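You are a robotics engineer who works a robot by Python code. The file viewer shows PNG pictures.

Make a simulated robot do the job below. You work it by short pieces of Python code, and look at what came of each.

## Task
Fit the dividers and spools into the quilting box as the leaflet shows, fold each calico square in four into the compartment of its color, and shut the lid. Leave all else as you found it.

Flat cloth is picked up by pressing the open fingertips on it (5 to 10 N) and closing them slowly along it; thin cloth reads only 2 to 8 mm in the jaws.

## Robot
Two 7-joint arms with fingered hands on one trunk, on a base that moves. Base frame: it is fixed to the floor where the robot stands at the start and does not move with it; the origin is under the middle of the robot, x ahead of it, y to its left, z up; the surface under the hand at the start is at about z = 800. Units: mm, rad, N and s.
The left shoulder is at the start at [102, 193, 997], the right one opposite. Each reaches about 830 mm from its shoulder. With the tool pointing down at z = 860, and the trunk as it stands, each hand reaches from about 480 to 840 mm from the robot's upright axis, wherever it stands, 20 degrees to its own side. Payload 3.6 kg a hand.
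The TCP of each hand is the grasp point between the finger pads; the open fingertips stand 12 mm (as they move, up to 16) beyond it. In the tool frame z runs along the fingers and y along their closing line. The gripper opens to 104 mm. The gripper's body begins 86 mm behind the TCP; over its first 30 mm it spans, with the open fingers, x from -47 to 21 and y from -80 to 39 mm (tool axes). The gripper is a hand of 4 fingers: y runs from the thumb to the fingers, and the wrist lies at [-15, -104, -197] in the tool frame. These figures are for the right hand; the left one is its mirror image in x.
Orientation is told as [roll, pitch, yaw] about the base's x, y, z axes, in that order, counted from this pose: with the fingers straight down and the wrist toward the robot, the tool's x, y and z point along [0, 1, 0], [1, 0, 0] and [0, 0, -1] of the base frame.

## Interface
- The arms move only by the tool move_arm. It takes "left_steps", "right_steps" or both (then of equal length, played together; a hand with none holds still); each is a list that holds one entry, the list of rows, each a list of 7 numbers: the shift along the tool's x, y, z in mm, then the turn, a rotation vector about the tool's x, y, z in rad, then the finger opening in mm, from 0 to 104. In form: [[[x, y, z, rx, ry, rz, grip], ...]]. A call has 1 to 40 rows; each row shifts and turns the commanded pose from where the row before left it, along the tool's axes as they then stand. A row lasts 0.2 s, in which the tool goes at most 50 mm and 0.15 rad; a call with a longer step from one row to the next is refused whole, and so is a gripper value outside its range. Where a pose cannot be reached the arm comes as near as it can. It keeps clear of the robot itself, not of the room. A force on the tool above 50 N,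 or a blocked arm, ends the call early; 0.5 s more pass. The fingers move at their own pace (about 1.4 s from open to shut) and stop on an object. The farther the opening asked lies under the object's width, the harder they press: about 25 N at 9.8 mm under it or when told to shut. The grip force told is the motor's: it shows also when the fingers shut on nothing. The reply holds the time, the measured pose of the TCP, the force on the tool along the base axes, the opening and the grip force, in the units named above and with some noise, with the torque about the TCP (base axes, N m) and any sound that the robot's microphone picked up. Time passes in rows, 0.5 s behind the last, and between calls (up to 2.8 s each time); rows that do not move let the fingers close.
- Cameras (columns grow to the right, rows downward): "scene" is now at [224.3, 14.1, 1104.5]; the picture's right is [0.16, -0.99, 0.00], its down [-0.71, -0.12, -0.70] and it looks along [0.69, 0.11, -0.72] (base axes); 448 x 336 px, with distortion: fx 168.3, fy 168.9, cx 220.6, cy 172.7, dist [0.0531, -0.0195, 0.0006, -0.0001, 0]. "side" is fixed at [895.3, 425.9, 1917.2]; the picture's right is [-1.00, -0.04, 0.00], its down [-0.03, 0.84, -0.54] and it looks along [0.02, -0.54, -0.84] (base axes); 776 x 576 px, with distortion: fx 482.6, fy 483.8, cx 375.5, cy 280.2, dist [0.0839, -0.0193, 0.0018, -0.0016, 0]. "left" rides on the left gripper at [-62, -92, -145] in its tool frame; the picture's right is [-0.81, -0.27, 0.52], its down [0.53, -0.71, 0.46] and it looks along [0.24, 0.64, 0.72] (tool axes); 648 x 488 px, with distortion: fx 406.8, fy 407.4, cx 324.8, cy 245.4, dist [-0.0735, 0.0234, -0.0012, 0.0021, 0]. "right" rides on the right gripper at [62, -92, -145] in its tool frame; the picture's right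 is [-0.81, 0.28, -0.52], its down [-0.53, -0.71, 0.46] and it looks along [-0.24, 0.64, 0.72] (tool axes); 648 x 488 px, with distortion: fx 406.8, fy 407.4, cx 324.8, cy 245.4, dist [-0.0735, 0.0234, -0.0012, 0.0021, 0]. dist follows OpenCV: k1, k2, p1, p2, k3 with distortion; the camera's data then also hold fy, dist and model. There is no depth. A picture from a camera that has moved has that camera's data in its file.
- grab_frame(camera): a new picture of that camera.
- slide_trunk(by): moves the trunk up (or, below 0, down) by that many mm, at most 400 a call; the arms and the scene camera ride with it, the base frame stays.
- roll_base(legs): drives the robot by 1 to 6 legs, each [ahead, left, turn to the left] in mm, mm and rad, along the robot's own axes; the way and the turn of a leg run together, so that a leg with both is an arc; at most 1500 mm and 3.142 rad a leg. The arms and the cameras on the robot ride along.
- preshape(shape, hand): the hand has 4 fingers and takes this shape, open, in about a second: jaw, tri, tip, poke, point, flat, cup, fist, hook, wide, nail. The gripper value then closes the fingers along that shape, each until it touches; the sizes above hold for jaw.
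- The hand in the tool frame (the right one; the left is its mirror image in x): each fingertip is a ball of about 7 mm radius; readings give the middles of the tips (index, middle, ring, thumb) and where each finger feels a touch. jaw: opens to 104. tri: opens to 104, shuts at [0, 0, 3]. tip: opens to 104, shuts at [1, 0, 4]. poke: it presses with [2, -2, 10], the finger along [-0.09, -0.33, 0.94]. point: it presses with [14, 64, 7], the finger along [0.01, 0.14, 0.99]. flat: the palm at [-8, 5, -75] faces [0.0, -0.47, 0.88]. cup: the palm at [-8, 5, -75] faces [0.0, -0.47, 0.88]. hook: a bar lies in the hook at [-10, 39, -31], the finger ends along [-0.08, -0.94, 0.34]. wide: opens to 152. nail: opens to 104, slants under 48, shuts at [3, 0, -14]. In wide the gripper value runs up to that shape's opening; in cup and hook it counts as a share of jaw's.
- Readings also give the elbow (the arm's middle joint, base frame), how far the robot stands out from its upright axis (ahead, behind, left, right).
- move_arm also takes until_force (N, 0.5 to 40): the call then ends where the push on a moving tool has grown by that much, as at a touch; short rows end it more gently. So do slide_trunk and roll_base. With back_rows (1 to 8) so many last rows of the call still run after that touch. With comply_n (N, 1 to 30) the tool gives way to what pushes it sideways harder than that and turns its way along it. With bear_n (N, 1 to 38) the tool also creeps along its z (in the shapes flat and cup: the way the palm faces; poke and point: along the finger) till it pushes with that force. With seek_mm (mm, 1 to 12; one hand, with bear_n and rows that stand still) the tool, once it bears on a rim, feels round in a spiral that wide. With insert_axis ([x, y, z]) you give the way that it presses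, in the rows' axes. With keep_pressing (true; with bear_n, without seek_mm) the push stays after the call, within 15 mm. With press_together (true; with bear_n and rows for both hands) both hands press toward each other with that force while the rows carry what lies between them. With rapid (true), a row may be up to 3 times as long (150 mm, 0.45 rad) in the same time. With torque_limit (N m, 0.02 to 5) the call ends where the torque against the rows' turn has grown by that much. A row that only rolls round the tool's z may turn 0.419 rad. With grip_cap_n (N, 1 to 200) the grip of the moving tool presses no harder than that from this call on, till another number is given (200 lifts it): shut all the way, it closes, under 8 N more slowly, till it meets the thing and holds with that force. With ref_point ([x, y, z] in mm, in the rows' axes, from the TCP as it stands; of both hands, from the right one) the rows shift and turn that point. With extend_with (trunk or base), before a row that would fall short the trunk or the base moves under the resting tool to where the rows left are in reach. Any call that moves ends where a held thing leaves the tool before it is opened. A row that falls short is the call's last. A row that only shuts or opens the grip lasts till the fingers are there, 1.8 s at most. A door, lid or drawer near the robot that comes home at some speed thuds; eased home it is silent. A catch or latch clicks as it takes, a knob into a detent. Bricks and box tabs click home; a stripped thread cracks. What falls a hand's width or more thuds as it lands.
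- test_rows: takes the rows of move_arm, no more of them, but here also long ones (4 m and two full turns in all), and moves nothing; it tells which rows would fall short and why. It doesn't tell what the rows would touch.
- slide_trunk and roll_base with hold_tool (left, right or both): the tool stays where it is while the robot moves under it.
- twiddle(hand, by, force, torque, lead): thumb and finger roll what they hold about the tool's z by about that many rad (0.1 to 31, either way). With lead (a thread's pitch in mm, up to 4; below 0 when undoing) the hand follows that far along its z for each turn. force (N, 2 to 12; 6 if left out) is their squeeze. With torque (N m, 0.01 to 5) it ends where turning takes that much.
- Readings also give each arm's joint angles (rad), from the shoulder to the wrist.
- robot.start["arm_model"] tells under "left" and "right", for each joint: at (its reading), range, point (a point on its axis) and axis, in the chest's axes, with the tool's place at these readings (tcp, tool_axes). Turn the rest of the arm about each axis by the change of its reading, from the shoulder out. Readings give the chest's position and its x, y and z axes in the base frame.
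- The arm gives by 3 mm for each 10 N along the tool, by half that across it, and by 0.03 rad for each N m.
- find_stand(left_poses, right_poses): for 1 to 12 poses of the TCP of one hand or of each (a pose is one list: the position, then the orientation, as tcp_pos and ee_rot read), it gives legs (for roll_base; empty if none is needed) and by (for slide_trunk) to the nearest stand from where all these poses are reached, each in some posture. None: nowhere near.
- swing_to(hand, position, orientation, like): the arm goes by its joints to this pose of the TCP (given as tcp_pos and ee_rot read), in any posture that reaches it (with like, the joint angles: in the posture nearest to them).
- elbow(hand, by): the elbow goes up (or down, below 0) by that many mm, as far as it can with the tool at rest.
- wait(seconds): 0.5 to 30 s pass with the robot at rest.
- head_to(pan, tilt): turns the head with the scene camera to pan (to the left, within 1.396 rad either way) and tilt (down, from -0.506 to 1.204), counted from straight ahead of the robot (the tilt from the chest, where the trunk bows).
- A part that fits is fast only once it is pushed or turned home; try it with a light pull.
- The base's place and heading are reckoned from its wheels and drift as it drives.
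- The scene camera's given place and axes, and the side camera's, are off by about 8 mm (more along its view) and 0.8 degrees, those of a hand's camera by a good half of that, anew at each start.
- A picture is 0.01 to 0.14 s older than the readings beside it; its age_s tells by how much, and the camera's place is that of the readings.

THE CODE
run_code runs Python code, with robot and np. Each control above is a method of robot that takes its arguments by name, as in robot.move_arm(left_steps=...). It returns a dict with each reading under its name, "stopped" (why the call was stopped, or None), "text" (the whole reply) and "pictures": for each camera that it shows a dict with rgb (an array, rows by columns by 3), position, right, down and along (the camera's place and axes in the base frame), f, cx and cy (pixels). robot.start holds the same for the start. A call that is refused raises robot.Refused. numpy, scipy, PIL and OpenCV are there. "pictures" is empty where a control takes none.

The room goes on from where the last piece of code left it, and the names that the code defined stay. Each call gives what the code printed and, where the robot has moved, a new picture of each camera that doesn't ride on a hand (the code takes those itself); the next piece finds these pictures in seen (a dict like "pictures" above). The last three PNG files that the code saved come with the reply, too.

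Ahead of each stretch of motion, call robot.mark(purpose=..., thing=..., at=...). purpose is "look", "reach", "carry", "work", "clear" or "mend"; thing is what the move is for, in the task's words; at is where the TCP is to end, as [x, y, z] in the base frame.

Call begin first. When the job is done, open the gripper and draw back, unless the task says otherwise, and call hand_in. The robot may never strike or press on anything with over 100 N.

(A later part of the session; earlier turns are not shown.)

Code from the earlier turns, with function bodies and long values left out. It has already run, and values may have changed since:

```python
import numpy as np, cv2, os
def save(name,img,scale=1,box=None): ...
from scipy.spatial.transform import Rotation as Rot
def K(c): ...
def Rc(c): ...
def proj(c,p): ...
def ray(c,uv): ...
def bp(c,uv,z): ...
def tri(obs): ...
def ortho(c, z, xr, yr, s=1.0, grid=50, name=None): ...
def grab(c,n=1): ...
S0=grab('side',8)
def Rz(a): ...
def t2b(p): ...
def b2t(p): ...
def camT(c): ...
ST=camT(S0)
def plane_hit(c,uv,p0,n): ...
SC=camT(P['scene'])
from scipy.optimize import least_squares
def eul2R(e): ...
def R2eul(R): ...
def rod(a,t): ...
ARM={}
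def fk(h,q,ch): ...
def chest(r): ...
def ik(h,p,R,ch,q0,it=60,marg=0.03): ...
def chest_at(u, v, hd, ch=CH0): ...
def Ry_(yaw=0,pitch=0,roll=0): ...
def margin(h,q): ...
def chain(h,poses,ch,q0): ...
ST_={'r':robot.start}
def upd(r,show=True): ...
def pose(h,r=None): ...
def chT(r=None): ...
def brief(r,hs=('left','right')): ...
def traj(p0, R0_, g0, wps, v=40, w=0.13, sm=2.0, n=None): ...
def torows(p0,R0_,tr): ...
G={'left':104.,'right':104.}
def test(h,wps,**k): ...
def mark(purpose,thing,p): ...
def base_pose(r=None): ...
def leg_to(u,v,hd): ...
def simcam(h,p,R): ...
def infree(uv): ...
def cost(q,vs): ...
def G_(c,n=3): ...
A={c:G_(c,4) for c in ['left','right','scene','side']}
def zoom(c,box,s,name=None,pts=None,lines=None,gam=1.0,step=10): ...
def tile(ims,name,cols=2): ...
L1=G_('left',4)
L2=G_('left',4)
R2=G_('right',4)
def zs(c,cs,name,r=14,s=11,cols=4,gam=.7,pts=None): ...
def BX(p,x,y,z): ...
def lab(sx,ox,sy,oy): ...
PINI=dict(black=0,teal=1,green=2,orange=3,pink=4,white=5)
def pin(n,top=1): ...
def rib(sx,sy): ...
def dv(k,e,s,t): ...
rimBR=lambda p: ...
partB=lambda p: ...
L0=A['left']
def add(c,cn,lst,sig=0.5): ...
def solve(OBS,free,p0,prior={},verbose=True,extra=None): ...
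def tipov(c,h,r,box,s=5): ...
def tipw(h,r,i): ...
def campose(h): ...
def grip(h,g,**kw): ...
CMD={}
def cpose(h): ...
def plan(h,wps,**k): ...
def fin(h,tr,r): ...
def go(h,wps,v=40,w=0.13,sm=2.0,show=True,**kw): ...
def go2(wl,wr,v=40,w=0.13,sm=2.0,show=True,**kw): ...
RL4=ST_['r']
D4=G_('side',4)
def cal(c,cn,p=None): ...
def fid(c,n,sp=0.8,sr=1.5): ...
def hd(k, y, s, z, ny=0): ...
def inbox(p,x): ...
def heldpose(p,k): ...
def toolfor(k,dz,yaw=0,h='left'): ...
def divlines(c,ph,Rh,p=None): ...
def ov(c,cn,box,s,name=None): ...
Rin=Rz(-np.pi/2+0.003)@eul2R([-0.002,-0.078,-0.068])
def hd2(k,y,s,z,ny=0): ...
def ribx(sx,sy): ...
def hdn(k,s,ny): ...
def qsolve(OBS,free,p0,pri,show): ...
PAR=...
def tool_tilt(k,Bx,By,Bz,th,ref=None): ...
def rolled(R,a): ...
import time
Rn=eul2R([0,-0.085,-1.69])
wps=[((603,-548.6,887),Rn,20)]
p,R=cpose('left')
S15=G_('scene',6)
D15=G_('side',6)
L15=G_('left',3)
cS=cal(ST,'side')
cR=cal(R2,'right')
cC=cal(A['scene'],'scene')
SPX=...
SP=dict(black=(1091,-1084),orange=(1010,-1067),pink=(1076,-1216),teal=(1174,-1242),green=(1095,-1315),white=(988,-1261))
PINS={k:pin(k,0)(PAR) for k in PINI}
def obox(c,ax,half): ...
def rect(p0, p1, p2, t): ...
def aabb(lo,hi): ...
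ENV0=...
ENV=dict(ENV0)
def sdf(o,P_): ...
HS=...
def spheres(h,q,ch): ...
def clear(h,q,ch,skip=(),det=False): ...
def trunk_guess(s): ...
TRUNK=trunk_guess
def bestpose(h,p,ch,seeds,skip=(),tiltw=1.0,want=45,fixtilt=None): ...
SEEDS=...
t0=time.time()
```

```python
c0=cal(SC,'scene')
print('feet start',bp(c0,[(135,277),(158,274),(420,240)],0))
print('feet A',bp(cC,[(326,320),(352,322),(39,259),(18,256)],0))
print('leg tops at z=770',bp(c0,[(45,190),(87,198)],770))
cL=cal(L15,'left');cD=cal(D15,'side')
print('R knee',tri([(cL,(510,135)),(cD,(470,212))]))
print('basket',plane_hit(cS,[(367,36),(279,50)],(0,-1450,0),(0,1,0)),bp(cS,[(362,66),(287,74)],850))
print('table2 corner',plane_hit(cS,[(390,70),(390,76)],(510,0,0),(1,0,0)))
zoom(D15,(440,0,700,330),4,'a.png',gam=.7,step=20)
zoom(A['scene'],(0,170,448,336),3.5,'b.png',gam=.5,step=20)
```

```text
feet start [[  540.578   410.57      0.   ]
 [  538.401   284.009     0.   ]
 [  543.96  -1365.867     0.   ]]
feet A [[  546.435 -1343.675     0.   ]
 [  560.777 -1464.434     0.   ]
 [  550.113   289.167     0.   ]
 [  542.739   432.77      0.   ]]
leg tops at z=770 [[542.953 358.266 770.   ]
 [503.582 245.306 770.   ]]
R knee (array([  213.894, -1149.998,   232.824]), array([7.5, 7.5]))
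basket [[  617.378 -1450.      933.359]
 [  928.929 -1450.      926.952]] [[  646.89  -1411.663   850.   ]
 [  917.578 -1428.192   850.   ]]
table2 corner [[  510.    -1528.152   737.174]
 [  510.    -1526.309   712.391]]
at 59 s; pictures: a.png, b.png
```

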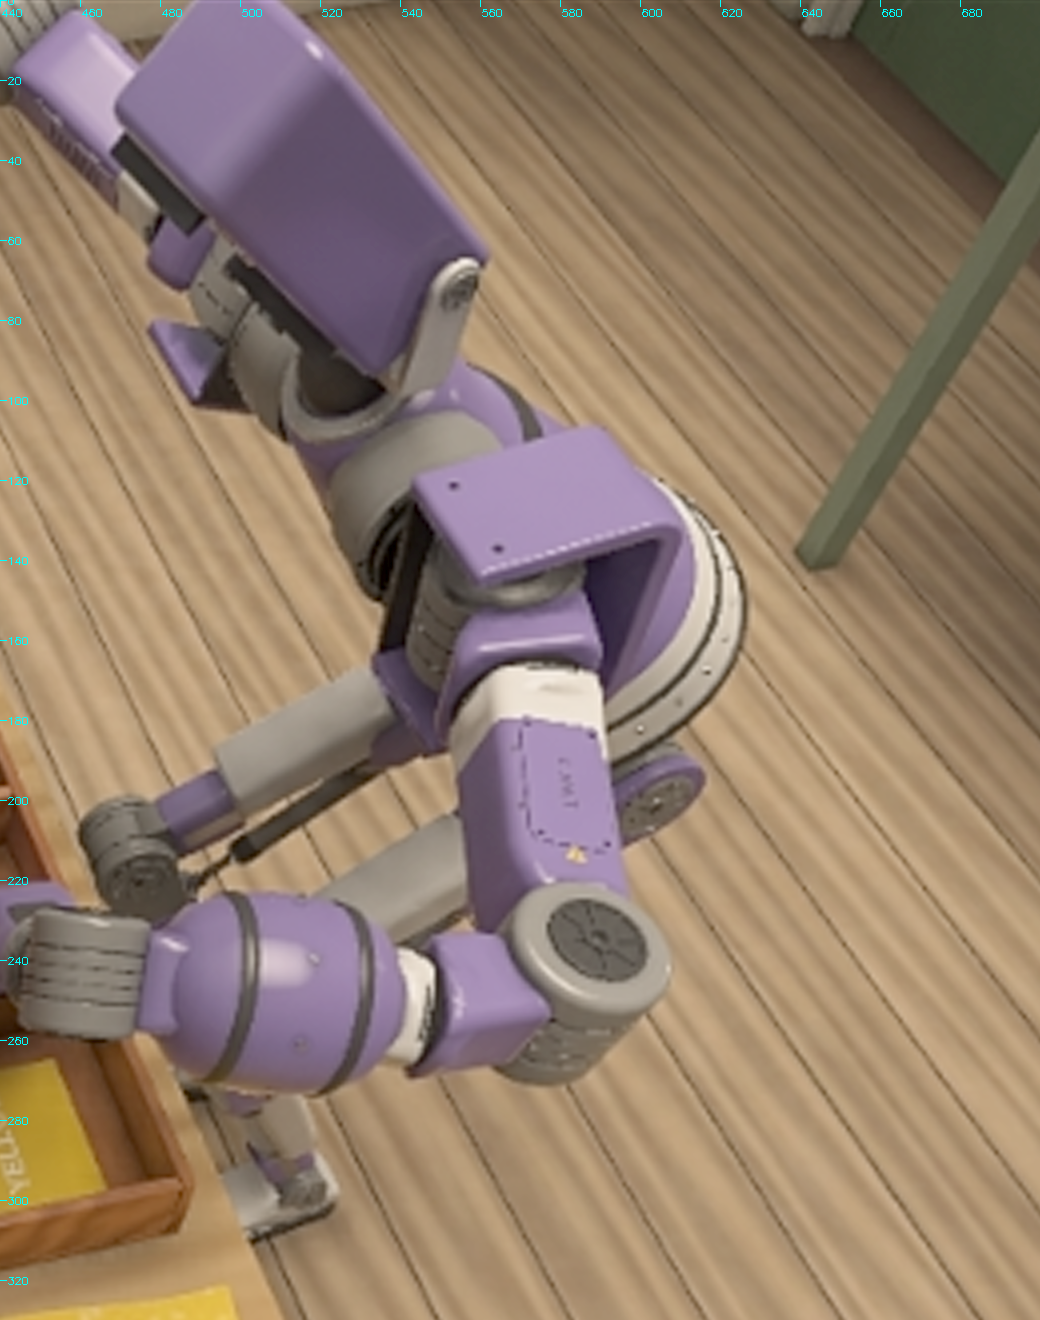

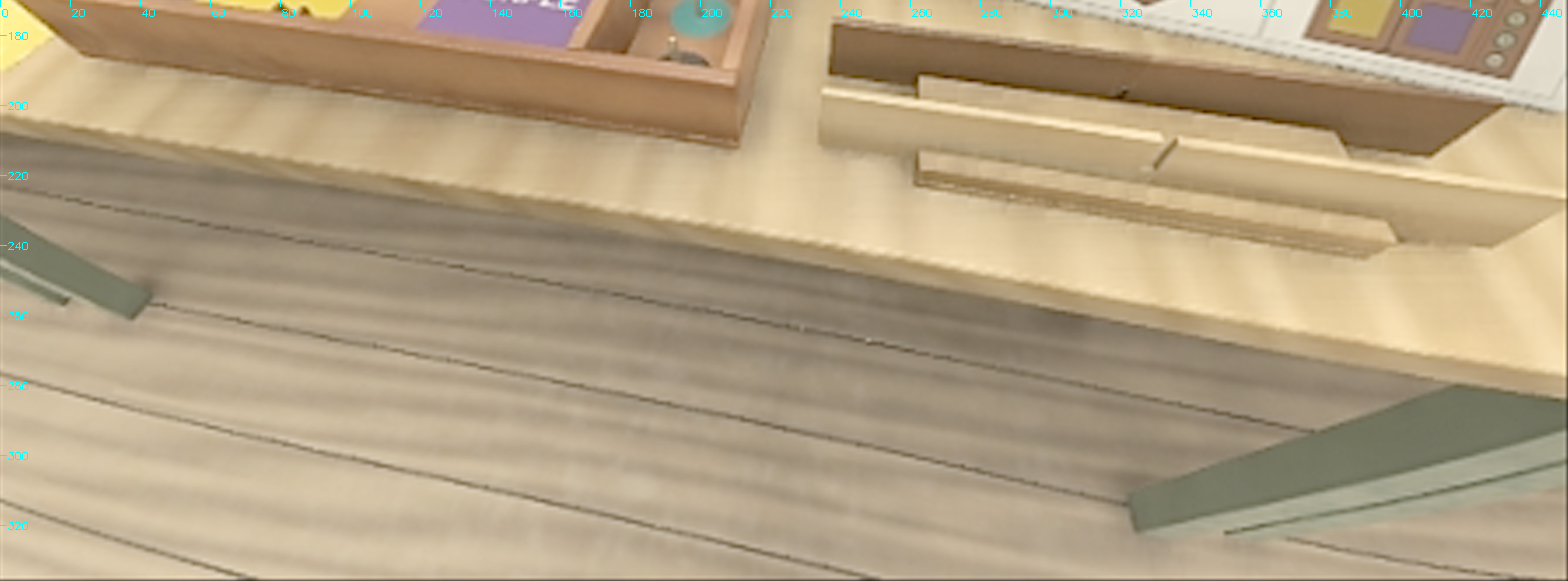

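```python
ENV['table2']=aabb((500,-2500,770),(1217,-1400,830));ENV['basket']=aabb((600,-1950,800),(945,-1440,950))
SEEDR=[np.array([2.0,0.6,-1.5,1.0,1.5,-1.0,0.7]),np.array([2.0,0.6,-1.5,1.0,-1.6,1.0,-2.2]),np.array([2.0,0.3,-1.5,1.0,2.2,-1.2,-0.5])]
t0=time.time()
def rep(h,u,v,hd_,s_,names,seeds):
    ch=chest_at(u,v,hd_,TRUNK(s_));print(h,'stand',u,v,hd_,'trunk',s_)
    for k in names:
        q,c=bestpose(h,np.array([*SP[k],843.]),ch,seeds,skip=('table',));t,R,_,_=fk(h,q,ch)
        print('  ',k,round(c,1),R2eul(R).round(2),q.round(2),clear(h,q,ch,('table',),True))
for s_ in (0,100):
    rep('right',420,-1140,0,s_,['teal','green','pink','white'],SEEDR[:2])
    rep('left',420,-1140,0,s_,['teal','green','pink','white','black','orange'],SEEDS[:2])
    rep('left',420,-1060,-0.5,s_,['teal','green','pink','white','black','orange'],SEEDS[:2])
print(time.time()-t0)
```

```text
right stand 420 -1140 0 trunk 0
   teal 2.5 [ 0.54  0.14 -1.18] [ 2.4   0.32 -1.79  1.19  1.08 -1.34  2.35] {'leaf': (34, 14), 'wall': (31, 0), 'basket': (37, 16)}
   green 0.0 [ 0.    0.   -0.23] [ 2.59  0.64 -1.96  1.54  1.25 -1.13  1.24] {'basket': (45, 19), 'table2': (52, 0)}
   pink 0.0 [-0.    0.    0.59] [ 2.54  0.59 -1.9   1.49 -1.52  0.82 -2.79] {'leaf': (58, 13), 'basket': (45, 19)}
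   white 0.0 [-0.   0.   0.7] [ 2.77  0.84 -2.12  1.89 -1.49  0.72 -2.8 ] {'leaf': (52, 10), 'wedge': (45, 7), 'basket': (45, 19)}
left stand 420 -1140 0 trunk 0
   teal 67.0 [ 0.8  -0.24 -1.74] [ 1.72 -0.25 -0.06  0.92  0.78 -1.17 -1.71] {'leaf': (-40, 17), 'wedge': (-38, 15), 'wall': (32, 0)}
   green 66.2 [-0.55 -0.34 -0.73] [ 1.72 -0.28 -0.17  0.89  0.84 -1.21 -0.28] {'leaf': (-39, 17), 'wedge': (-38, 15), 'wall': (55, 1)}
   pink 47.9 [-0.96 -0.28 -0.39] [ 2.12  0.51 -1.65  1.32  2.68 -0.33 -0.28] {'leaf': (-12, 15), 'wedge': (-20, 13), 'lid': (29, 14), 'box': (34, 16)}
   white 65.5 [-0.44 -0.33 -1.42] [ 1.72 -0.25 -0.09  0.95  1.05 -1.8  -0.69] {'leaf': (-40, 17), 'wedge': (-38, 15)}
   black 19.1 [-0.55 -0.34 -0.35] [ 2.13  0.8  -1.54  1.56  1.65 -0.42  0.41] {'leaf': (13, 13), 'wedge': (20, 12), 'lid': (-3, 12), 'box': (43, 13)}
   orange 16.1 [-0.56 -0.19 -0.53] [ 2.15  0.93 -1.5   1.71  1.92 -0.65  0.2 ] {'leaf': (15, 12), 'wedge': (27, 11), 'lid': (1, 11), 'box': (52, 16)}
left stand 420 -1060 -0.5 trunk 0
   teal 48.9 [ 0.46  0.29 -1.91] [ 2.17  0.46 -1.17  0.85  1.44 -1.29 -1.28] {'leaf': (-22, 17), 'wedge': (-46, 17), 'wall': (31, 5)}
   green 45.7 [-0.06 -0.01 -1.46] [ 1.96  0.17 -0.39  0.79  0.96 -1.56 -0.66] {'leaf': (-30, 18), 'wedge': (-38, 17), 'wall': (52, 9), 'table2': (45, 0)}
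   pink 25.9 [-0.51 -0.34 -0.73] [ 2.59  1.03 -2.16  1.68  2.16 -0.2   0.08] {'leaf': (9, 14), 'wedge': (28, 14), 'lid': (-7, 15)}
   white 46.5 [-0.04 -0.1  -2.1 ] [ 1.97  0.56 -0.96  1.25  1.84 -1.54 -0.93] {'leaf': (-31, 18), 'wedge': (-42, 17)}
   black 5.7 [0.02 0.07 1.  ] [ 2.91  0.48 -2.56  1.47  1.78 -1.43  2.16] {'leaf': (24, 17), 'wedge': (58, 17)}
   orange 5.8 [-0.2   0.15  2.33] [ 2.92  0.49 -2.55  1.52  2.24 -1.64 -2.82] {'leaf': (26, 14)}
right stand 420 -1140 0 trunk 100
   teal 3.9 [ 0.71  0.11 -0.96] [ 1.86  0.41 -1.65  1.19  0.66 -1.02  2.36] {'leaf': (34, 14), 'wall': (25, 0), 'basket': (41, 16)}
   green 0.0 [0.   0.   0.15] [ 1.92  0.68 -1.6   1.37 -2.03  0.93 -2.44] {'basket': (51, 12)}
   pink 0.0 [0.   0.   0.55] [ 1.92  0.55 -1.59  1.35 -1.84  0.86 -2.8 ] {'leaf': (48, 13), 'basket': (57, 14)}
   white 0.0 [0.   0.   0.67] [ 1.92  0.86 -1.62  1.78 -1.88  0.85 -2.79] {'leaf': (50, 10), 'wedge': (45, 7), 'basket': (50, 12)}
left stand 420 -1140 0 trunk 100
   teal 45.5 [ 0.77 -0.04 -1.31] [ 2.14 -0.2  -2.56  0.74  2.03 -0.09 -0.5 ] {'leaf': (-36, 14), 'wedge': (9, 14), 'wall': (21, 0)}
   green 81.7 [-0.62 -0.35 -0.63] [ 1.55 -0.23 -0.35  0.45  1.23 -0.87 -0.58] {'leaf': (-41, 15), 'wedge': (-40, 14), 'wall': (56, 1)}
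   pink 6.6 [ 0.02  0.08 -0.46] [ 2.34 -0.14 -2.5   1.01  2.15 -0.52  0.51] {'leaf': (10, 13), 'wedge': (57, 13)}
   white 4.9 [ 0.05  0.21 -1.14] [ 2.41 -0.19 -2.47  1.13  2.63 -0.59 -0.43] {'leaf': (17, 13), 'self': (51, 16)}
   black 24.6 [-0.73 -0.35 -0.28] [ 1.71  0.67 -1.58  1.25  2.62 -0.28 -0.57] {'leaf': (0, 13), 'wedge': (14, 12), 'lid': (3, 12), 'box': (56, 12)}
   orange 18.2 [-0.65 -0.2  -0.5 ] [ 1.72  0.83 -1.54  1.49  2.19 -0.5  -0.21] {'leaf': (8, 12), 'wedge': (26, 11), 'lid': (5, 11)}
left stand 420 -1060 -0.5 trunk 100
   teal 4.6 [ 0.66  0.14 -1.63] [ 2.28  0.4  -2.48  1.07  2.23 -0.26 -1.02] {'leaf': (30, 16), 'wall': (27, 0)}
   green 0.4 [-0.01 -0.03 -0.64] [ 2.3   0.26 -2.41  1.12  1.67 -0.5   0.85] {'leaf': (35, 14)}
   pink 0.1 [ 0.02  0.05 -1.19] [ 2.35  0.57 -2.38  1.29  2.28 -0.51 -0.38] {'leaf': (42, 14)}
   white 0.0 [ 0.01  0.04 -1.76] [ 2.36  0.48 -2.37  1.35  2.66 -0.64 -1.06] {'leaf': (41, 14)}
   black 0.6 [ 0.1   0.19 -0.12] [ 2.45  0.74 -2.4   1.53  1.43 -0.94  1.17] {'leaf': (39, 14), 'lid': (46, 16), 'wall': (56, 1)}
   orange 0.2 [-0.08  0.1   2.53] [ 2.33  0.51 -2.38  1.19  2.22 -1.64 -2.81] {'leaf': (42, 16)}
26.632462978363037
at 59 s; pictures: none, as the robot has not moved
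```

```python
p,R=cpose('left')
mark('clear','dark divider',(600,-560,930))
grip('left',24)
go('left',[((601,-549,885),None,None,25),((600,-560,930),Ry_(-1.35),44)])
TR=[(0,chest(ST_['r']),ST_['r']['robot x, y, heading'],ST_['r']['trunk travel left (down, up)'])]
mark('reach','spools',(600,-560,1040))
r=upd(robot.slide_trunk(by=110));CMD.clear()
TR.append((110,chest(r),r['robot x, y, heading'],r['trunk travel left (down, up)']))
def chest_rel(r):
    c=chest(r);x,y,a=r['robot x, y, heading'];return Rz(-a)@(c[0]-[x,y,0]),Rz(-a)@c[1]
print(chest_rel(r),r['stands out'],r['trunk travel left (down, up)'])
D16=G_('side',3);zoom(D16,(380,0,700,330),3.5,'a.png',gam=.7,step=20)
```

```text
t 61.4 stopped: None
  left [ 602.5 -549.1  845.8] [ 0.009 -0.08  -1.708] F [ 0.1 -0.3  0.6] M [ 0.02 -0.02  0.03] w 24.4 gf 0.1 q [ 2.12  1.33 -1.3   1.61  2.27 -1.59 -1.38]
  | left joints allow a turn about the tool's z of: [1.92, -4.014]
  tips [[-6.1, 18.4, 3.6], [10.8, 18.8, 4.2], [27.0, 18.9, -0.1], [-0.9, -21.0, 2.9]]
  (cmd reset; off by [ 0.3  0.8 -6.5] )
t 63.2 stopped: None
  left [ 600.3 -559.2  923.5] [-0.008 -0.002 -1.337] F [ 0.1 -0.1  0.4] M [0.   0.   0.03] w 43.2 gf 0.1 q [ 2.26  1.37 -1.19  1.75  2.17 -1.56 -0.85]
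  | left joints allow a turn about the tool's z of: [1.571, -2.618]
t 65.2 stopped: None
  left [ 601.4 -558.9 1031.2] [-0.008 -0.004 -1.337] F [-1.2 -0.6  0. ] M [-0.01 -0.02  0.04] w 43.7 gf 0.0 q [ 1.66  1.14 -0.48  1.66  1.95 -1.8  -0.75]
  right [  625.5 -1253.1  1240.1] [ 0.379  0.072 -0.083] F [-0.4  0.2 -0.6] M [-0.02 -0.02  0.05] w 103.7 gf 0.1 q [ 2.42  1.09 -0.71  1.34 -1.61  2.01 -2.59]
(array([  65.131,    2.415, 1111.3  ]), array([[ 0.843,  0.001,  0.539],
       [-0.001,  1.   , -0.001],
       [-0.538,  0.   ,  0.843]])) [543.0, 277.0, 548.0, 551.0] [-333.0, 203.0]
at 65 s; pictures: scene, side, a.png
```

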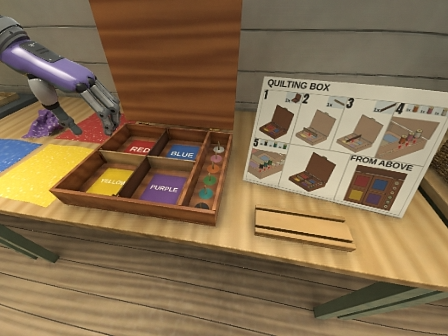

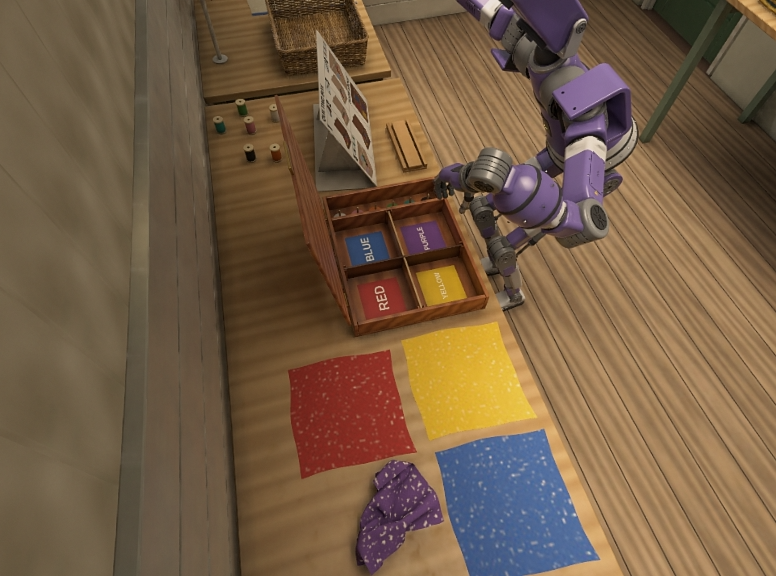

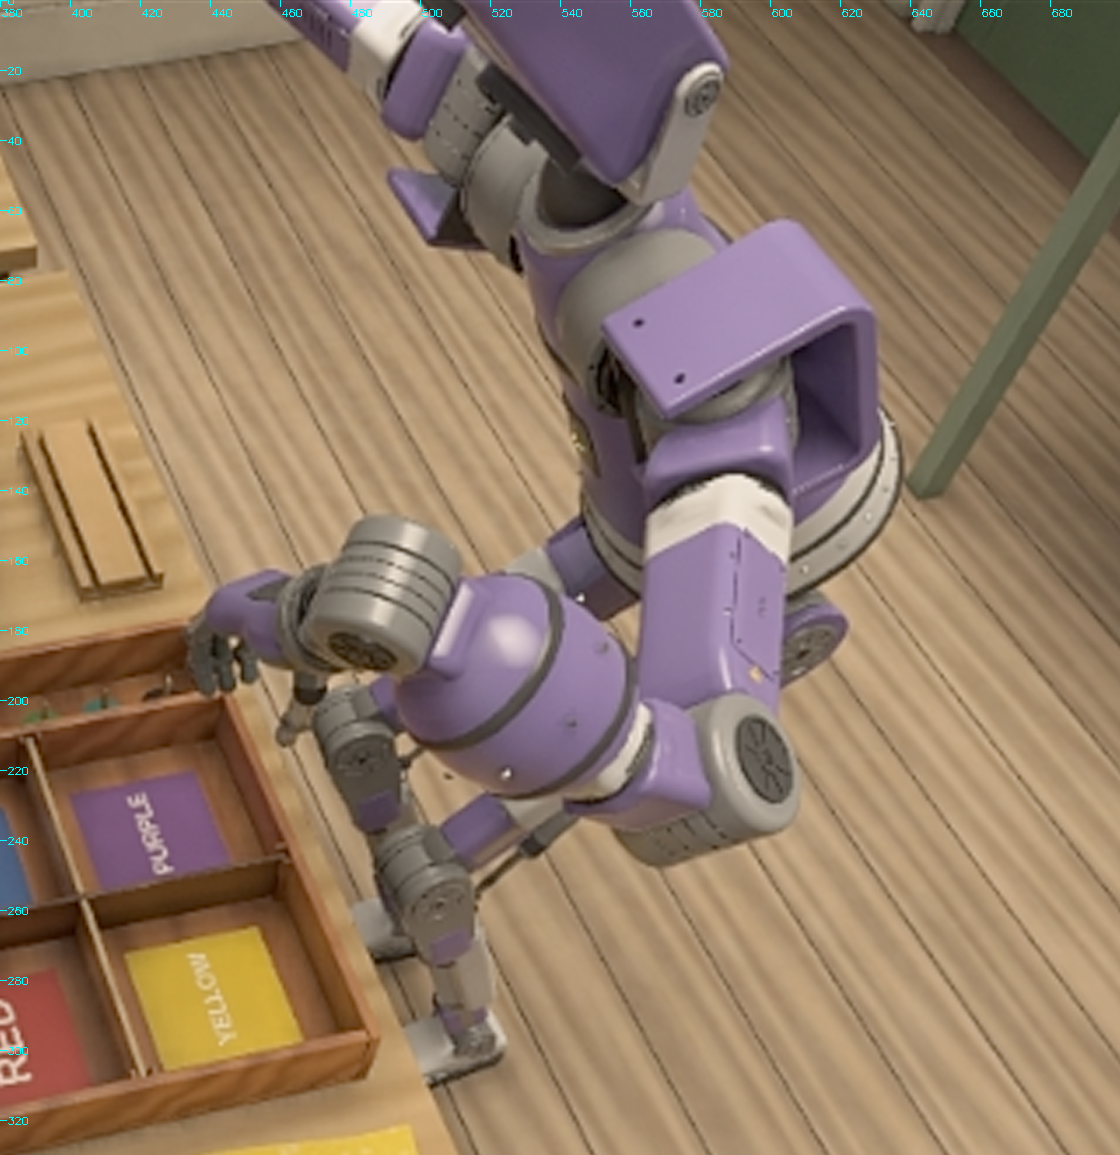

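```python
def circ(c,p,r):
    d=p-c['position'];d/=np.linalg.norm(d);a=np.cross(d,[0,0,1.]);a/=np.linalg.norm(a);b=np.cross(d,a)
    return proj(c,[p+r*(np.cos(t)*a+np.sin(t)*b) for t in np.linspace(0,6.29,30)])
def armov(cam,r,box,s,name=None,h='left'):
    cc=cal(cam,'side');ch=chT(r);c,rr,t,R,pts=spheres(h,np.array(r[h+'_joint angles']),ch)
    return zoom(cam,box,s,name,lines=[circ(cc,p,x) for p,x in zip(c,rr)],gam=.7,step=20)
armov(D16,ST_['r'],(410,60,650,280),5,'a.png')
armov(D4,RL4,(370,100,620,280),5,'b.png')
cc=cal(D16,'side');ch=chT();u0,v0,h0=base_pose()
print('knee L',plane_hit(cc,[(502,254)],(0,v0+150,0),(0,1,0))-[u0,v0,0],'knee R',plane_hit(cc,[(483,214)],(0,v0-80,0),(0,1,0))-[u0,v0,0])
print('toe',bp(cc,[(483,262)],30)-[u0,v0,0], 'ankles',bp(cc,[(516,299),(499,262)],70)-[u0,v0,0])
print('ring front, back',plane_hit(cc,[(546,142),(637,130)],(0,v0,0),(0,1,0))-[u0,v0,0],'belly',plane_hit(cc,[(541,115),(534,85)],(0,v0,0),(0,1,0))-[u0,v0,0])
print('hip L',plane_hit(cc,[(612,186)],(0,v0+130,0),(0,1,0))-[u0,v0,0])
```

```text
knee L [[137.939 150.    488.989]] knee R [[116.706 -80.    444.24 ]]
toe [[  23.105 -119.78    30.   ]] ankles [[-29.994 127.535  70.   ]
 [-31.503 -77.23   70.   ]]
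ring front, back [[  14.566    0.     848.048]
 [-304.38     0.     824.694]] belly [[  65.669    0.     959.854]
 [ 119.662    0.    1068.541]]
hip L [[-192.742  130.     728.719]]
at 65 s; pictures: a.png, b.png
```

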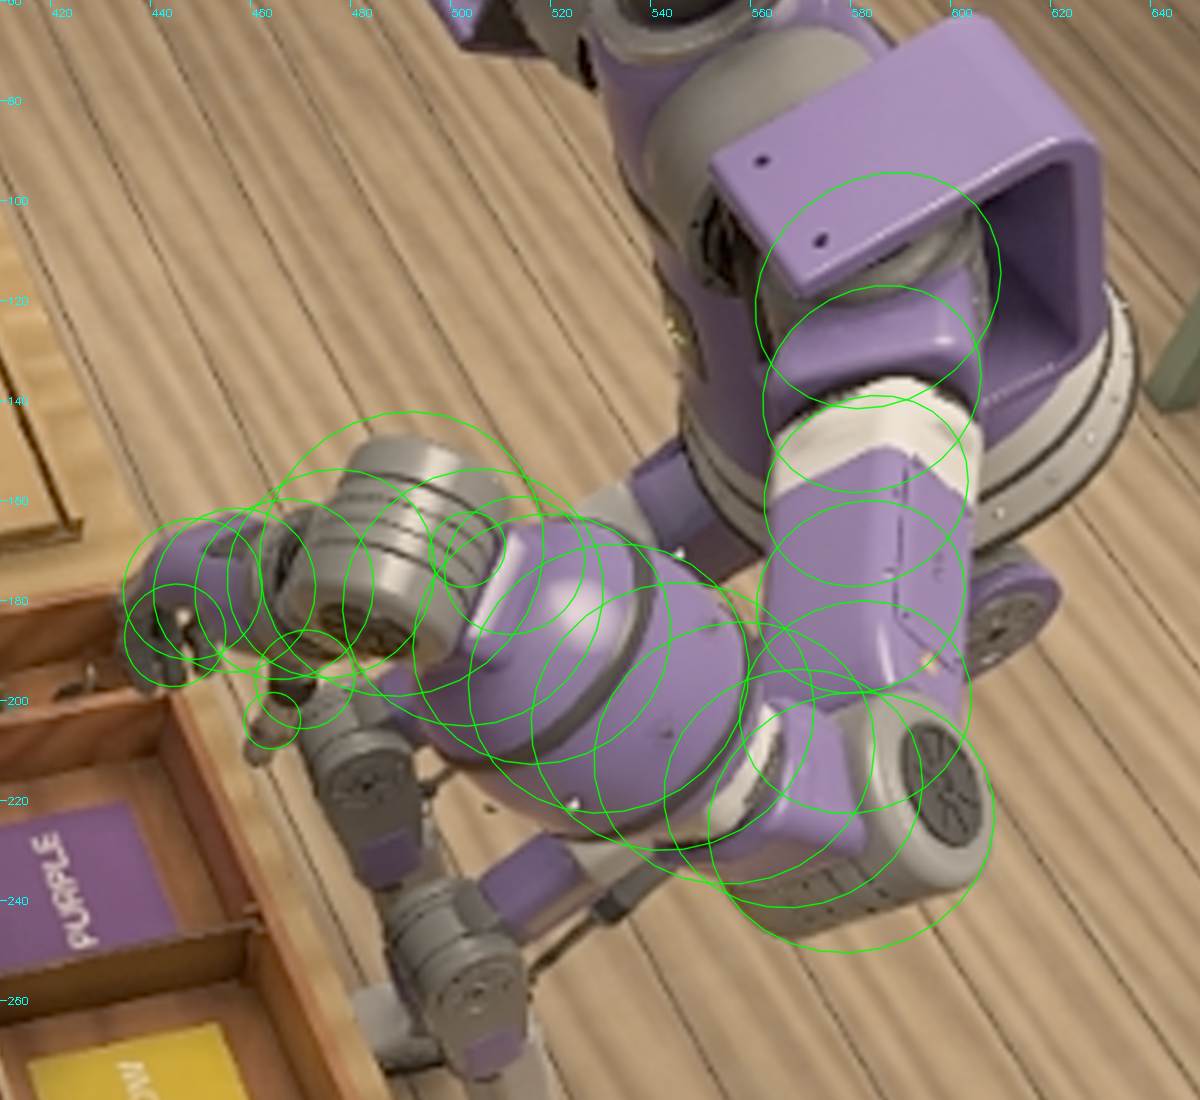

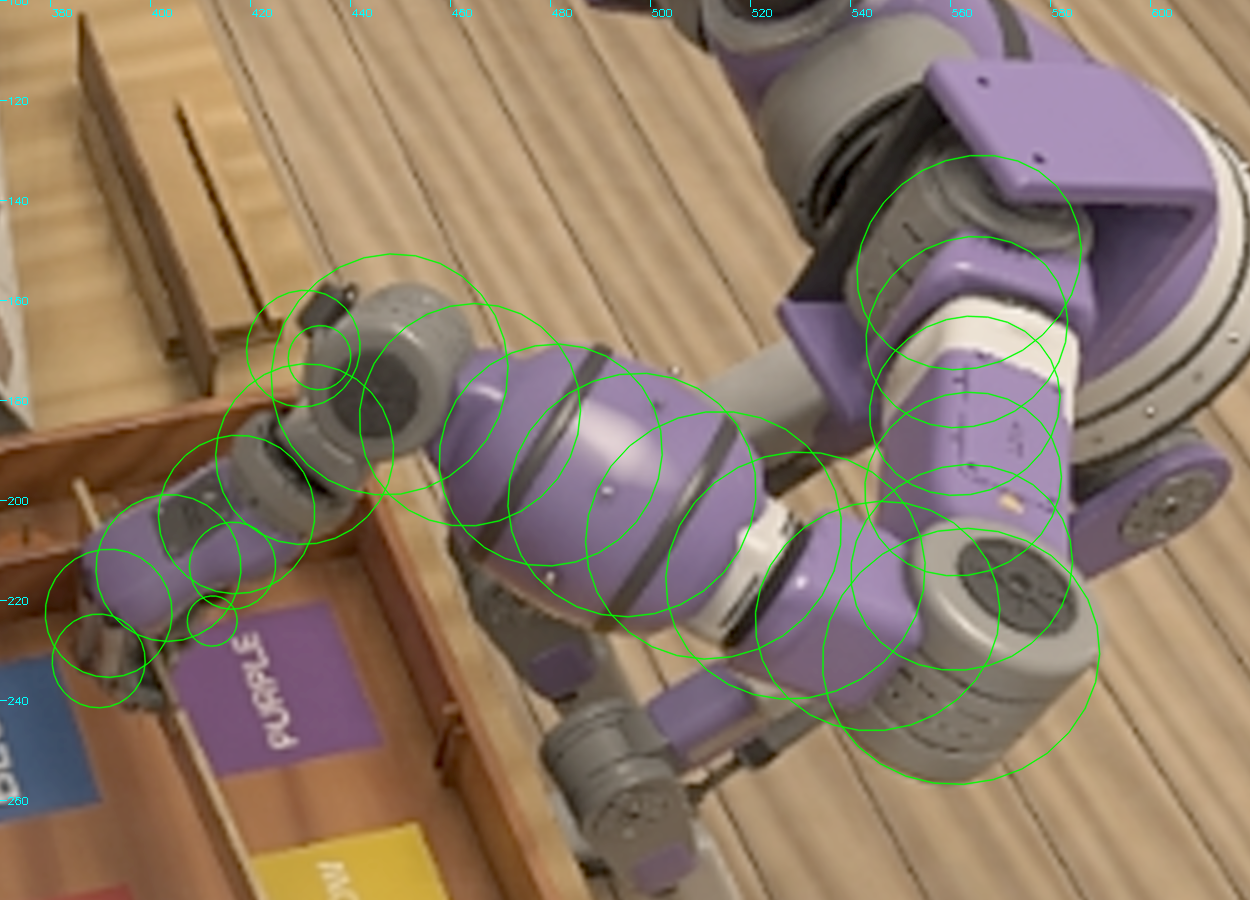

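```python
def spheres(h,q,ch):
    t,R,pts,axs=fk(h,q,ch);hs=HS.copy()
    if h=='right': hs[:,0]*=-1
    W=pts[5];E=pts[3];S=pts[1];a=pts[4]-W;a/=np.linalg.norm(a)
    fa=[W,W+a*55,W+a*85,W+a*115,W+a*150,W+a*195,(W+a*195+E)/2,E]
    c=[hs[:,:3]@R.T+t,np.array(fa),np.linspace(E,S,6)[1:]]
    r=[hs[:,3],np.array([52,54,64,67,60,42,48,60]),np.array([48,46,46,48,58])]
    return np.concatenate(c),np.concatenate(r),t,R,pts
CH110=chest_rel(ST_['r']);CH110=(CH110[0]*[1,0,1],CH110[1])
def TRUNK(s):
    f=s/110.;b=0.6645+(0.568-0.6645)*f
    return (np.array([86+(65-86)*f,0,1008+103.3*f]),Rot.from_euler('y',b).as_matrix())
def follow(h,q0,tr,ch,wt=None):
    m=ARM[h];q=np.array(q0,float);out=[];p0,R0_=fk(h,q,ch)[:2];err=0
    w0=np.ones(7) if wt is None else np.array(wt,float)
    for p,R,g in tr:
        for f in (0.33,0.66,1,1):
            pp=p0+(p-p0)*f;RR=Rot.from_rotvec(Rot.from_matrix(R@R0_.T).as_rotvec()*f).as_matrix()@R0_
            t,Rr,pts,axs=fk(h,q,ch)
            e=np.r_[(pp-t)/300,Rot.from_matrix(RR@Rr.T).as_rotvec()];J=np.r_[np.cross(axs,t-pts).T/300,axs.T];w=w0.copy()
            for _ in range(3):
                Jw=J*w;dq=w*(Jw.T@np.linalg.solve(Jw@Jw.T+1e-4*np.eye(6),e))
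                bad=((q+dq<m['lo'])|(q+dq>m['hi']))&(w>0)
                if not bad.any(): break
                w[bad]=0
            q=np.clip(q+dq,m['lo'],m['hi'])
        p0,R0_=p,R;out.append(q.copy());err=max(err,np.linalg.norm(fk(h,q,ch)[0]-p))
    return np.array(out),err
chA=chT(RL4)
logs=[([2.2,.91,-.65,1.88,1.26,-2.0,.71],[((615,-790,985),Ry_(),60)],[2.54,.68,-1.21,2.17,1.43,-1.82,1.41]),
([2.54,.68,-1.21,2.17,1.43,-1.82,1.41],[((570,-1030,920),Ry_(),36),((564,-1063,884),Ry_(),34)],[2.64,-.2,-1.57,1.76,1.34,-1.65,1.93]),
([2.52,-.22,-1.61,1.79,1.23,-1.67,1.99],[((559.5,-1065.7,885),None,None,20),((565,-1050,922),None,None,30),((720,-612,922),Ry_(0.0),None),((727,-595,909),Ry_(0.0),None,20)],[2.49,1.14,-1.54,1.88,1.32,-1.31,.76]),
([2.46,1.2,-1.53,1.94,1.28,-1.21,.72],[((728,-595,845),None,None)],[2.33,1.23,-1.56,2.0,1.14,-1.09,.79]),
([2.48,-.21,-1.62,1.62,1.19,-1.61,1.82],[((611.8,-1074,885),None,None,20),((612,-1055,926),None,None,30),((620,-880,932),Ry_(-0.12),None),((645,-570,928),Rin,None),((669.7,-550.8,912),Rin,None,20)],[2.28,1.08,-1.27,1.26,2.22,-1.77,-1.28]),
([2.12,1.33,-1.3,1.61,2.27,-1.59,-1.38],[((601,-549,885),None,None,25),((600,-560,930),Ry_(-1.35),44)],[2.26,1.37,-1.19,1.75,2.17,-1.56,-.85])]
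for q0,w,q1 in logs:
    t,R=fk('left',q0,chA)[:2];qs,e=follow('left',q0,traj(t,R,0,w),chA);print((qs[-1]-q1).round(2),'elbow diff',(fk('left',qs[-1],chA)[2][3]-fk('left',q1,chA)[2][3]).round(0))
```

```text
[-0.19 -0.08  0.22  0.01 -0.09 -0.19 -0.03] elbow diff [ 23. -18. -41.]
[-0.14 -0.01  0.09 -0.   -0.11 -0.14 -0.04] elbow diff [ 12.  -2. -36.]
[-0.03 -0.    0.06  0.01 -0.01 -0.02 -0.  ] elbow diff [ 1. -0. -4.]
[ 0.03 -0.01 -0.03 -0.01  0.02 -0.01  0.01] elbow diff [ 2. -1.  3.]
[-0.06 -0.    0.08  0.01 -0.03 -0.    0.01] elbow diff [ 1. -0. -8.]
[ 0.04 -0.   -0.04  0.    0.01 -0.01 -0.01] elbow diff [ 1. -0.  3.]
at 65 s; pictures: none, as the robot has not moved
```

```python
mark('reach','orange spool',(600,-560,1031))
r=robot.preshape(shape='tri',hand='left');upd(r);print(r['left_fingertips']);G['left']=r['left_width']
S17=G_('scene',3);L17=G_('left',3);D17=G_('side',3)
tile([zoom(S17,(20,30,160,150),5,gam=.7),zoom(D17,(410,130,500,230),6,gam=.7)],'a.png');save('b.png',L17['rgb'],1.6)
```

```text
t 66.1 stopped: None
  left [ 601.1 -560.4 1032.6] [-0.008 -0.004 -1.337] F [-0.1  0.   0. ] M [-0.01  0.03  0.02] w 101.5 gf 0.1 q [ 1.66  1.14 -0.48  1.66  1.95 -1.8  -0.75]
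  right [  625.1 -1253.2  1240.6] [ 0.379  0.072 -0.083] F [-0.  -0.9 -0.5] M [ 0.02 -0.02 -0.04] w 103.7 gf 0.1 q [ 2.43  1.09 -0.71  1.34 -1.62  2.01 -2.59]
[[-8.9, 59.2, 2.8], [8.7, 58.7, 4.4], [24.7, -8.2, -50.0], [0.4, -59.3, 2.5]]
at 66 s; pictures: scene, side, a.png, b.png
```

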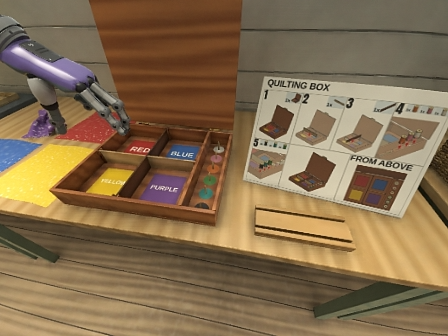

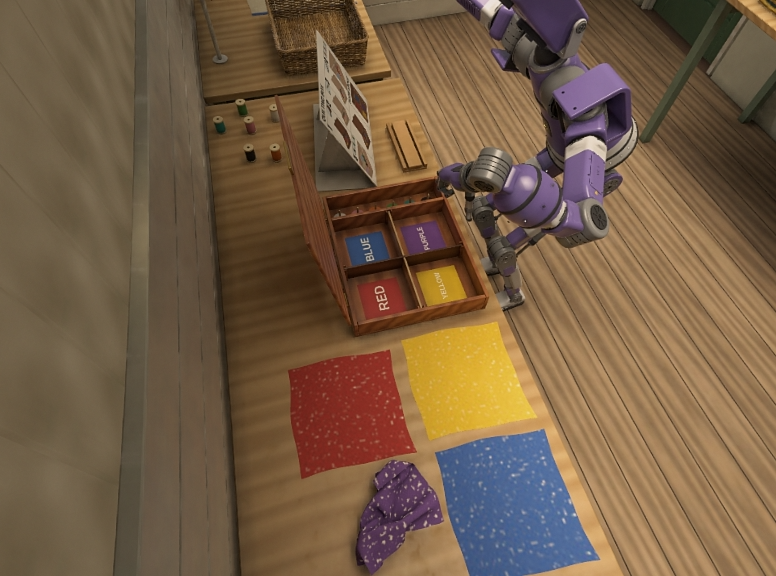

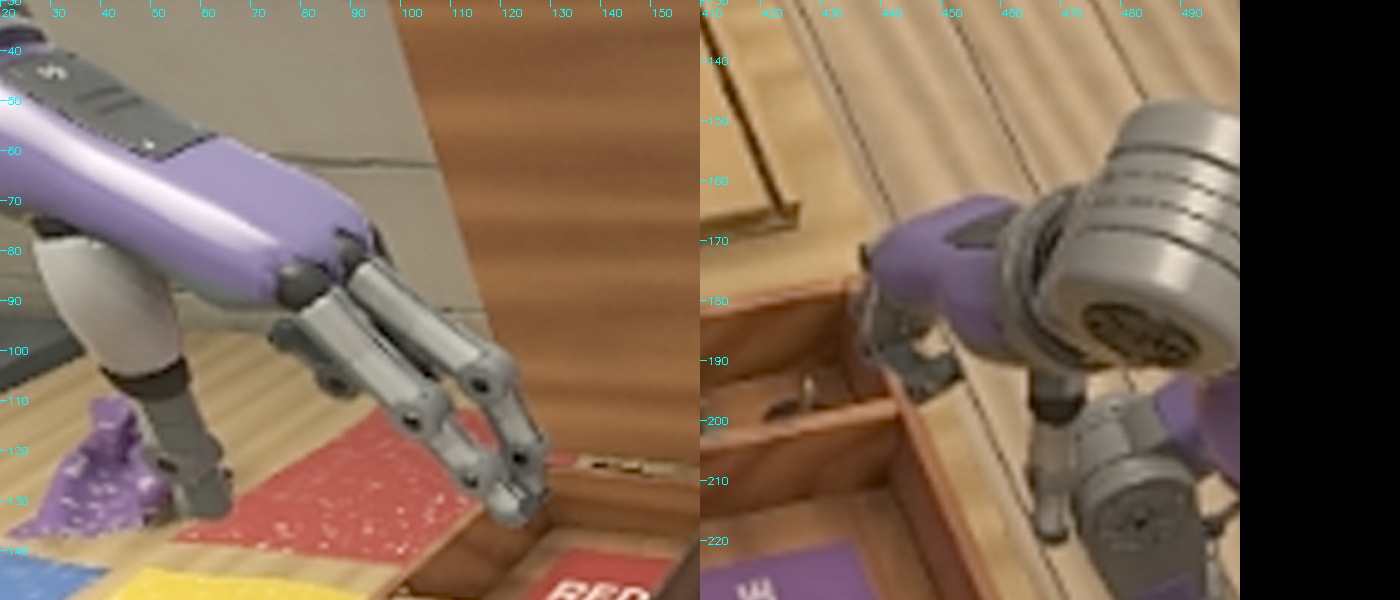

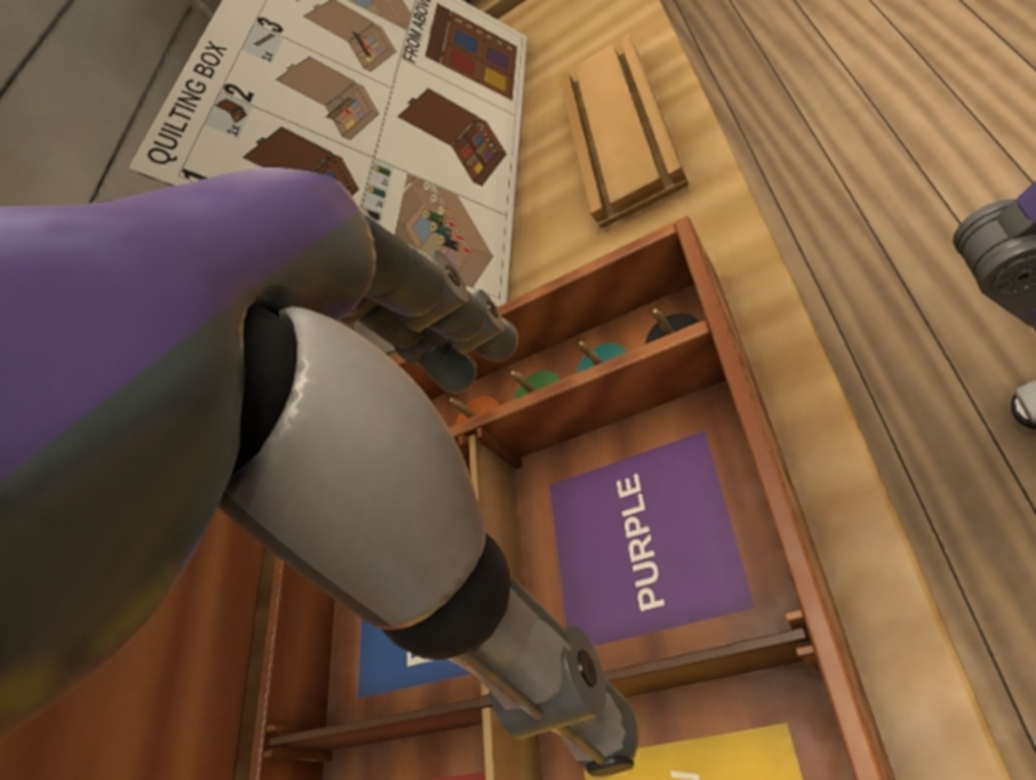

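```python
HS=np.array([[0,28,-20,19],[12,22,-62,34],[12,-5,-88,36],[12,-38,-118,38],[15,-68,-155,42],[0,-35,-22,13],[-5,-45,-60,22],[-62,-92,-145,28],[-35,-90,-165,15]],float)
def bestpose(h,p,ch,seeds,skip=(),tiltw=1.0,want=45,fixtilt=None,wallw=25):
    m=ARM[h];best=None
    def res(q):
        c,r,t,R,pts=spheres(h,q,ch);e=R2eul(R)
        d=np.concatenate([sdf(o,c)-r+(want-wallw if k in('wall','box') else 0) for k,o in ENV.items() if k not in skip]+[selfd(c,r,ch)+20])
        tl=np.array([e[0]*1.0,e[1]*1.5])*tiltw*3 if fixtilt is None else (e[:2]-fixtilt)*100
        mg=np.minimum(q-m['lo'],m['hi']-q)
        return np.r_[(t-p)/1.,tl,np.maximum(want-d,0)/15,np.maximum(0.2-mg,0)*10,max(0,0.45-q[3])*8]
    for q0 in seeds:
        s=least_squares(res,np.clip(q0,m['lo']+.05,m['hi']-.05),bounds=(m['lo']+.01,m['hi']-.01),max_nfev=80)
        if best is None or s.cost<best.cost: best=s
    return best.x,best.cost
def selfd(c,r,ch):
    body=np.array([ch[0]+ch[1]@np.array(x) for x in [(25,0,185),(0,0,-20),(0,0,-150),(0,0,-270)]]);br=np.array([125,100,110,130])
    return (np.linalg.norm(c[:17,None]-body[None],axis=2)-br-r[:17,None]).min(1)
def clear(h,q,ch,skip=(),det=False,lim=60):
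    c,r,t,R,pts=spheres(h,q,ch)
    d={k:(sdf(o,c)-r) for k,o in ENV.items() if k not in skip};d['self']=selfd(c,r,ch)
    if det: return {k:(int(v.min()),int(v.argmin())) for k,v in d.items() if v.min()<lim}
    return np.concatenate(list(d.values()))
SS=[np.array([2.35,0.4,-2.4,1.2,2.0,-0.6,0.0]),np.array([2.35,0.6,-2.4,1.4,1.4,-0.9,1.2])]
SPN=[np.array([1.5,1.5,-1.5,2.0,1.3,-1.0,0.7]),np.array([1.8,1.6,-2.0,2.0,2.0,-0.8,-0.5]),np.array([1.2,1.3,-0.8,2.0,0.5,-1.2,1.7])]
t0=time.time()
for u,v,hd_ in [(445,-1070,-0.3),(440,-1060,-0.55),(420,-1020,-0.8)]:
    ch=chest_at(u,v,hd_,TRUNK(110));print('stand',u,v,hd_)
    for k in SP:
        q,c=bestpose('left',np.array([*SP[k],846.]),ch,SS,skip=('table',),fixtilt=None if k=='teal' else np.zeros(2));t,R,_,_=fk('left',q,ch)
        print('  ',k,round(c,1),R2eul(R).round(2),q.round(2),clear('left',q,ch,('table',),True,50))
    for k in ['black','green','white']:
        q,c=bestpose('left',PINS[k]+[0,0,58],ch,SPN,skip=('table','box'),fixtilt=np.zeros(2),want=30);t,R,_,_=fk('left',q,ch)
        print('   pin',k,round(c,1),R2eul(R).round(2),q.round(2),clear('left',q,ch,('table','box'),True,50))
print(time.time()-t0)
```

```text
stand 445 -1070 -0.3
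   black 0.0 [ 0.   -0.    0.56] [ 2.47  0.41 -2.26  1.54  1.28 -1.28  2.06] {'leaf': (44, 12)}
   orange 0.0 [0.   0.   1.47] [ 2.44  0.3  -2.24  1.47  1.73 -1.66  2.8 ] {'leaf': (44, 12)}
   pink 0.0 [-0.   -0.   -1.06] [ 2.44  0.37 -2.3   1.34  2.06 -0.42 -0.04] {'leaf': (45, 16)}
   teal 2.1 [ 0.47 -0.09 -1.13] [ 2.38  0.15 -2.44  1.09  1.37 -0.28  0.43] {'leaf': (30, 16), 'wall': (18, 1)}
   green 0.2 [-0.  -0.  -0.5] [ 2.41 -0.05 -2.4   1.02  1.72 -0.59  0.97] {'leaf': (36, 16)}
   white 0.0 [ 0.   -0.   -1.43] [ 2.43  0.35 -2.21  1.5   2.14 -0.45 -0.33] {'leaf': (44, 12)}
   pin black 7.8 [-0.   -0.03 -2.26] [ 1.2   2.56 -1.57  2.5   2.31 -1.09 -2.51] {}
   pin green 0.0 [ 0.    0.   -2.37] [ 1.49  2.2  -1.35  2.31  2.25 -1.38 -2.14] {}
   pin white 1.8 [ 0.   -0.   -1.41] [ 1.84  1.97 -1.48  1.98  2.24 -1.12 -1.32] {'lid': (8, 1)}
stand 440 -1060 -0.55
   black 0.0 [ 0.   -0.    0.75] [ 2.51  0.72 -2.31  1.66  1.27 -1.45  2.25] {'leaf': (44, 17), 'lid': (45, 16)}
   orange 0.0 [0.   0.   1.28] [ 2.57  0.65 -2.37  1.78  1.6  -1.62  2.8 ] {'leaf': (44, 12)}
   pink 0.0 [ 0.   -0.   -0.27] [ 2.49  0.65 -2.27  1.7   1.07 -0.94  1.58] {'leaf': (45, 17)}
   teal 1.3 [ 0.41  0.01 -1.32] [ 2.43  0.54 -2.41  1.2   1.84 -0.34 -0.27] {'leaf': (33, 17), 'wall': (16, 1)}
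   green 0.0 [-0.    0.   -0.68] [ 2.46  0.38 -2.37  1.3   1.49 -0.56  0.97] {'leaf': (45, 17)}
   white 0.0 [ 0.   -0.   -1.26] [ 2.51  0.71 -2.27  1.77  1.5  -0.46  0.41] {'leaf': (44, 12), 'lid': (47, 16)}
   pin black 9.8 [ 0.   -0.02 -2.51] [ 0.49  2.56 -1.8   2.5   2.85 -0.66  2.79] {}
   pin green 0.4 [-0.   -0.   -2.79] [ 1.67  2.43 -1.57  2.38  2.07 -1.57 -2.41] {}
   pin white 1.8 [ 0.   -0.   -1.41] [ 1.77  2.32 -1.59  1.98  2.39 -1.07 -1.52] {'lid': (8, 1)}
stand 420 -1020 -0.8
   black 0.1 [0.   0.   1.01] [ 2.56  0.91 -2.4   1.57  1.39 -1.57  2.4 ] {'leaf': (38, 17)}
   orange 0.1 [0.   0.   1.27] [ 2.6   0.96 -2.39  1.82  1.52 -1.71  2.81] {'leaf': (40, 17), 'lid': (45, 16)}
   pink 0.0 [-0.   -0.    0.11] [ 2.55  0.79 -2.36  1.66  1.14 -1.19  1.9 ] {'leaf': (44, 17)}
   teal 1.7 [ 0.4   0.05 -1.33] [ 2.47  0.81 -2.42  1.22  1.76 -0.43 -0.26] {'leaf': (29, 17), 'wall': (15, 1)}
   green 0.0 [-0.   -0.   -0.27] [ 2.47  0.57 -2.38  1.33  1.29 -0.87  1.49] {'leaf': (41, 17)}
   white 0.0 [0.   0.   1.25] [ 2.44  0.32 -2.37  1.21  1.87 -1.65  2.73] {'leaf': (42, 17)}
   pin black 6.3 [ 0.   -0.01 -2.54] [ 0.64  2.56 -2.12  2.5   2.85 -0.64  2.73] {}
   pin green 5.3 [ 0.   -0.01 -2.77] [ 0.53  2.56 -1.63  2.36  2.85 -0.81  2.93] {}
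   pin white 3.1 [ 0.   -0.   -1.47] [ 1.55  2.52 -1.71  1.96  2.68 -0.98 -1.84] {'lid': (9, 1)}
18.161742210388184
at 66 s; pictures: none, as the robot has not moved
```

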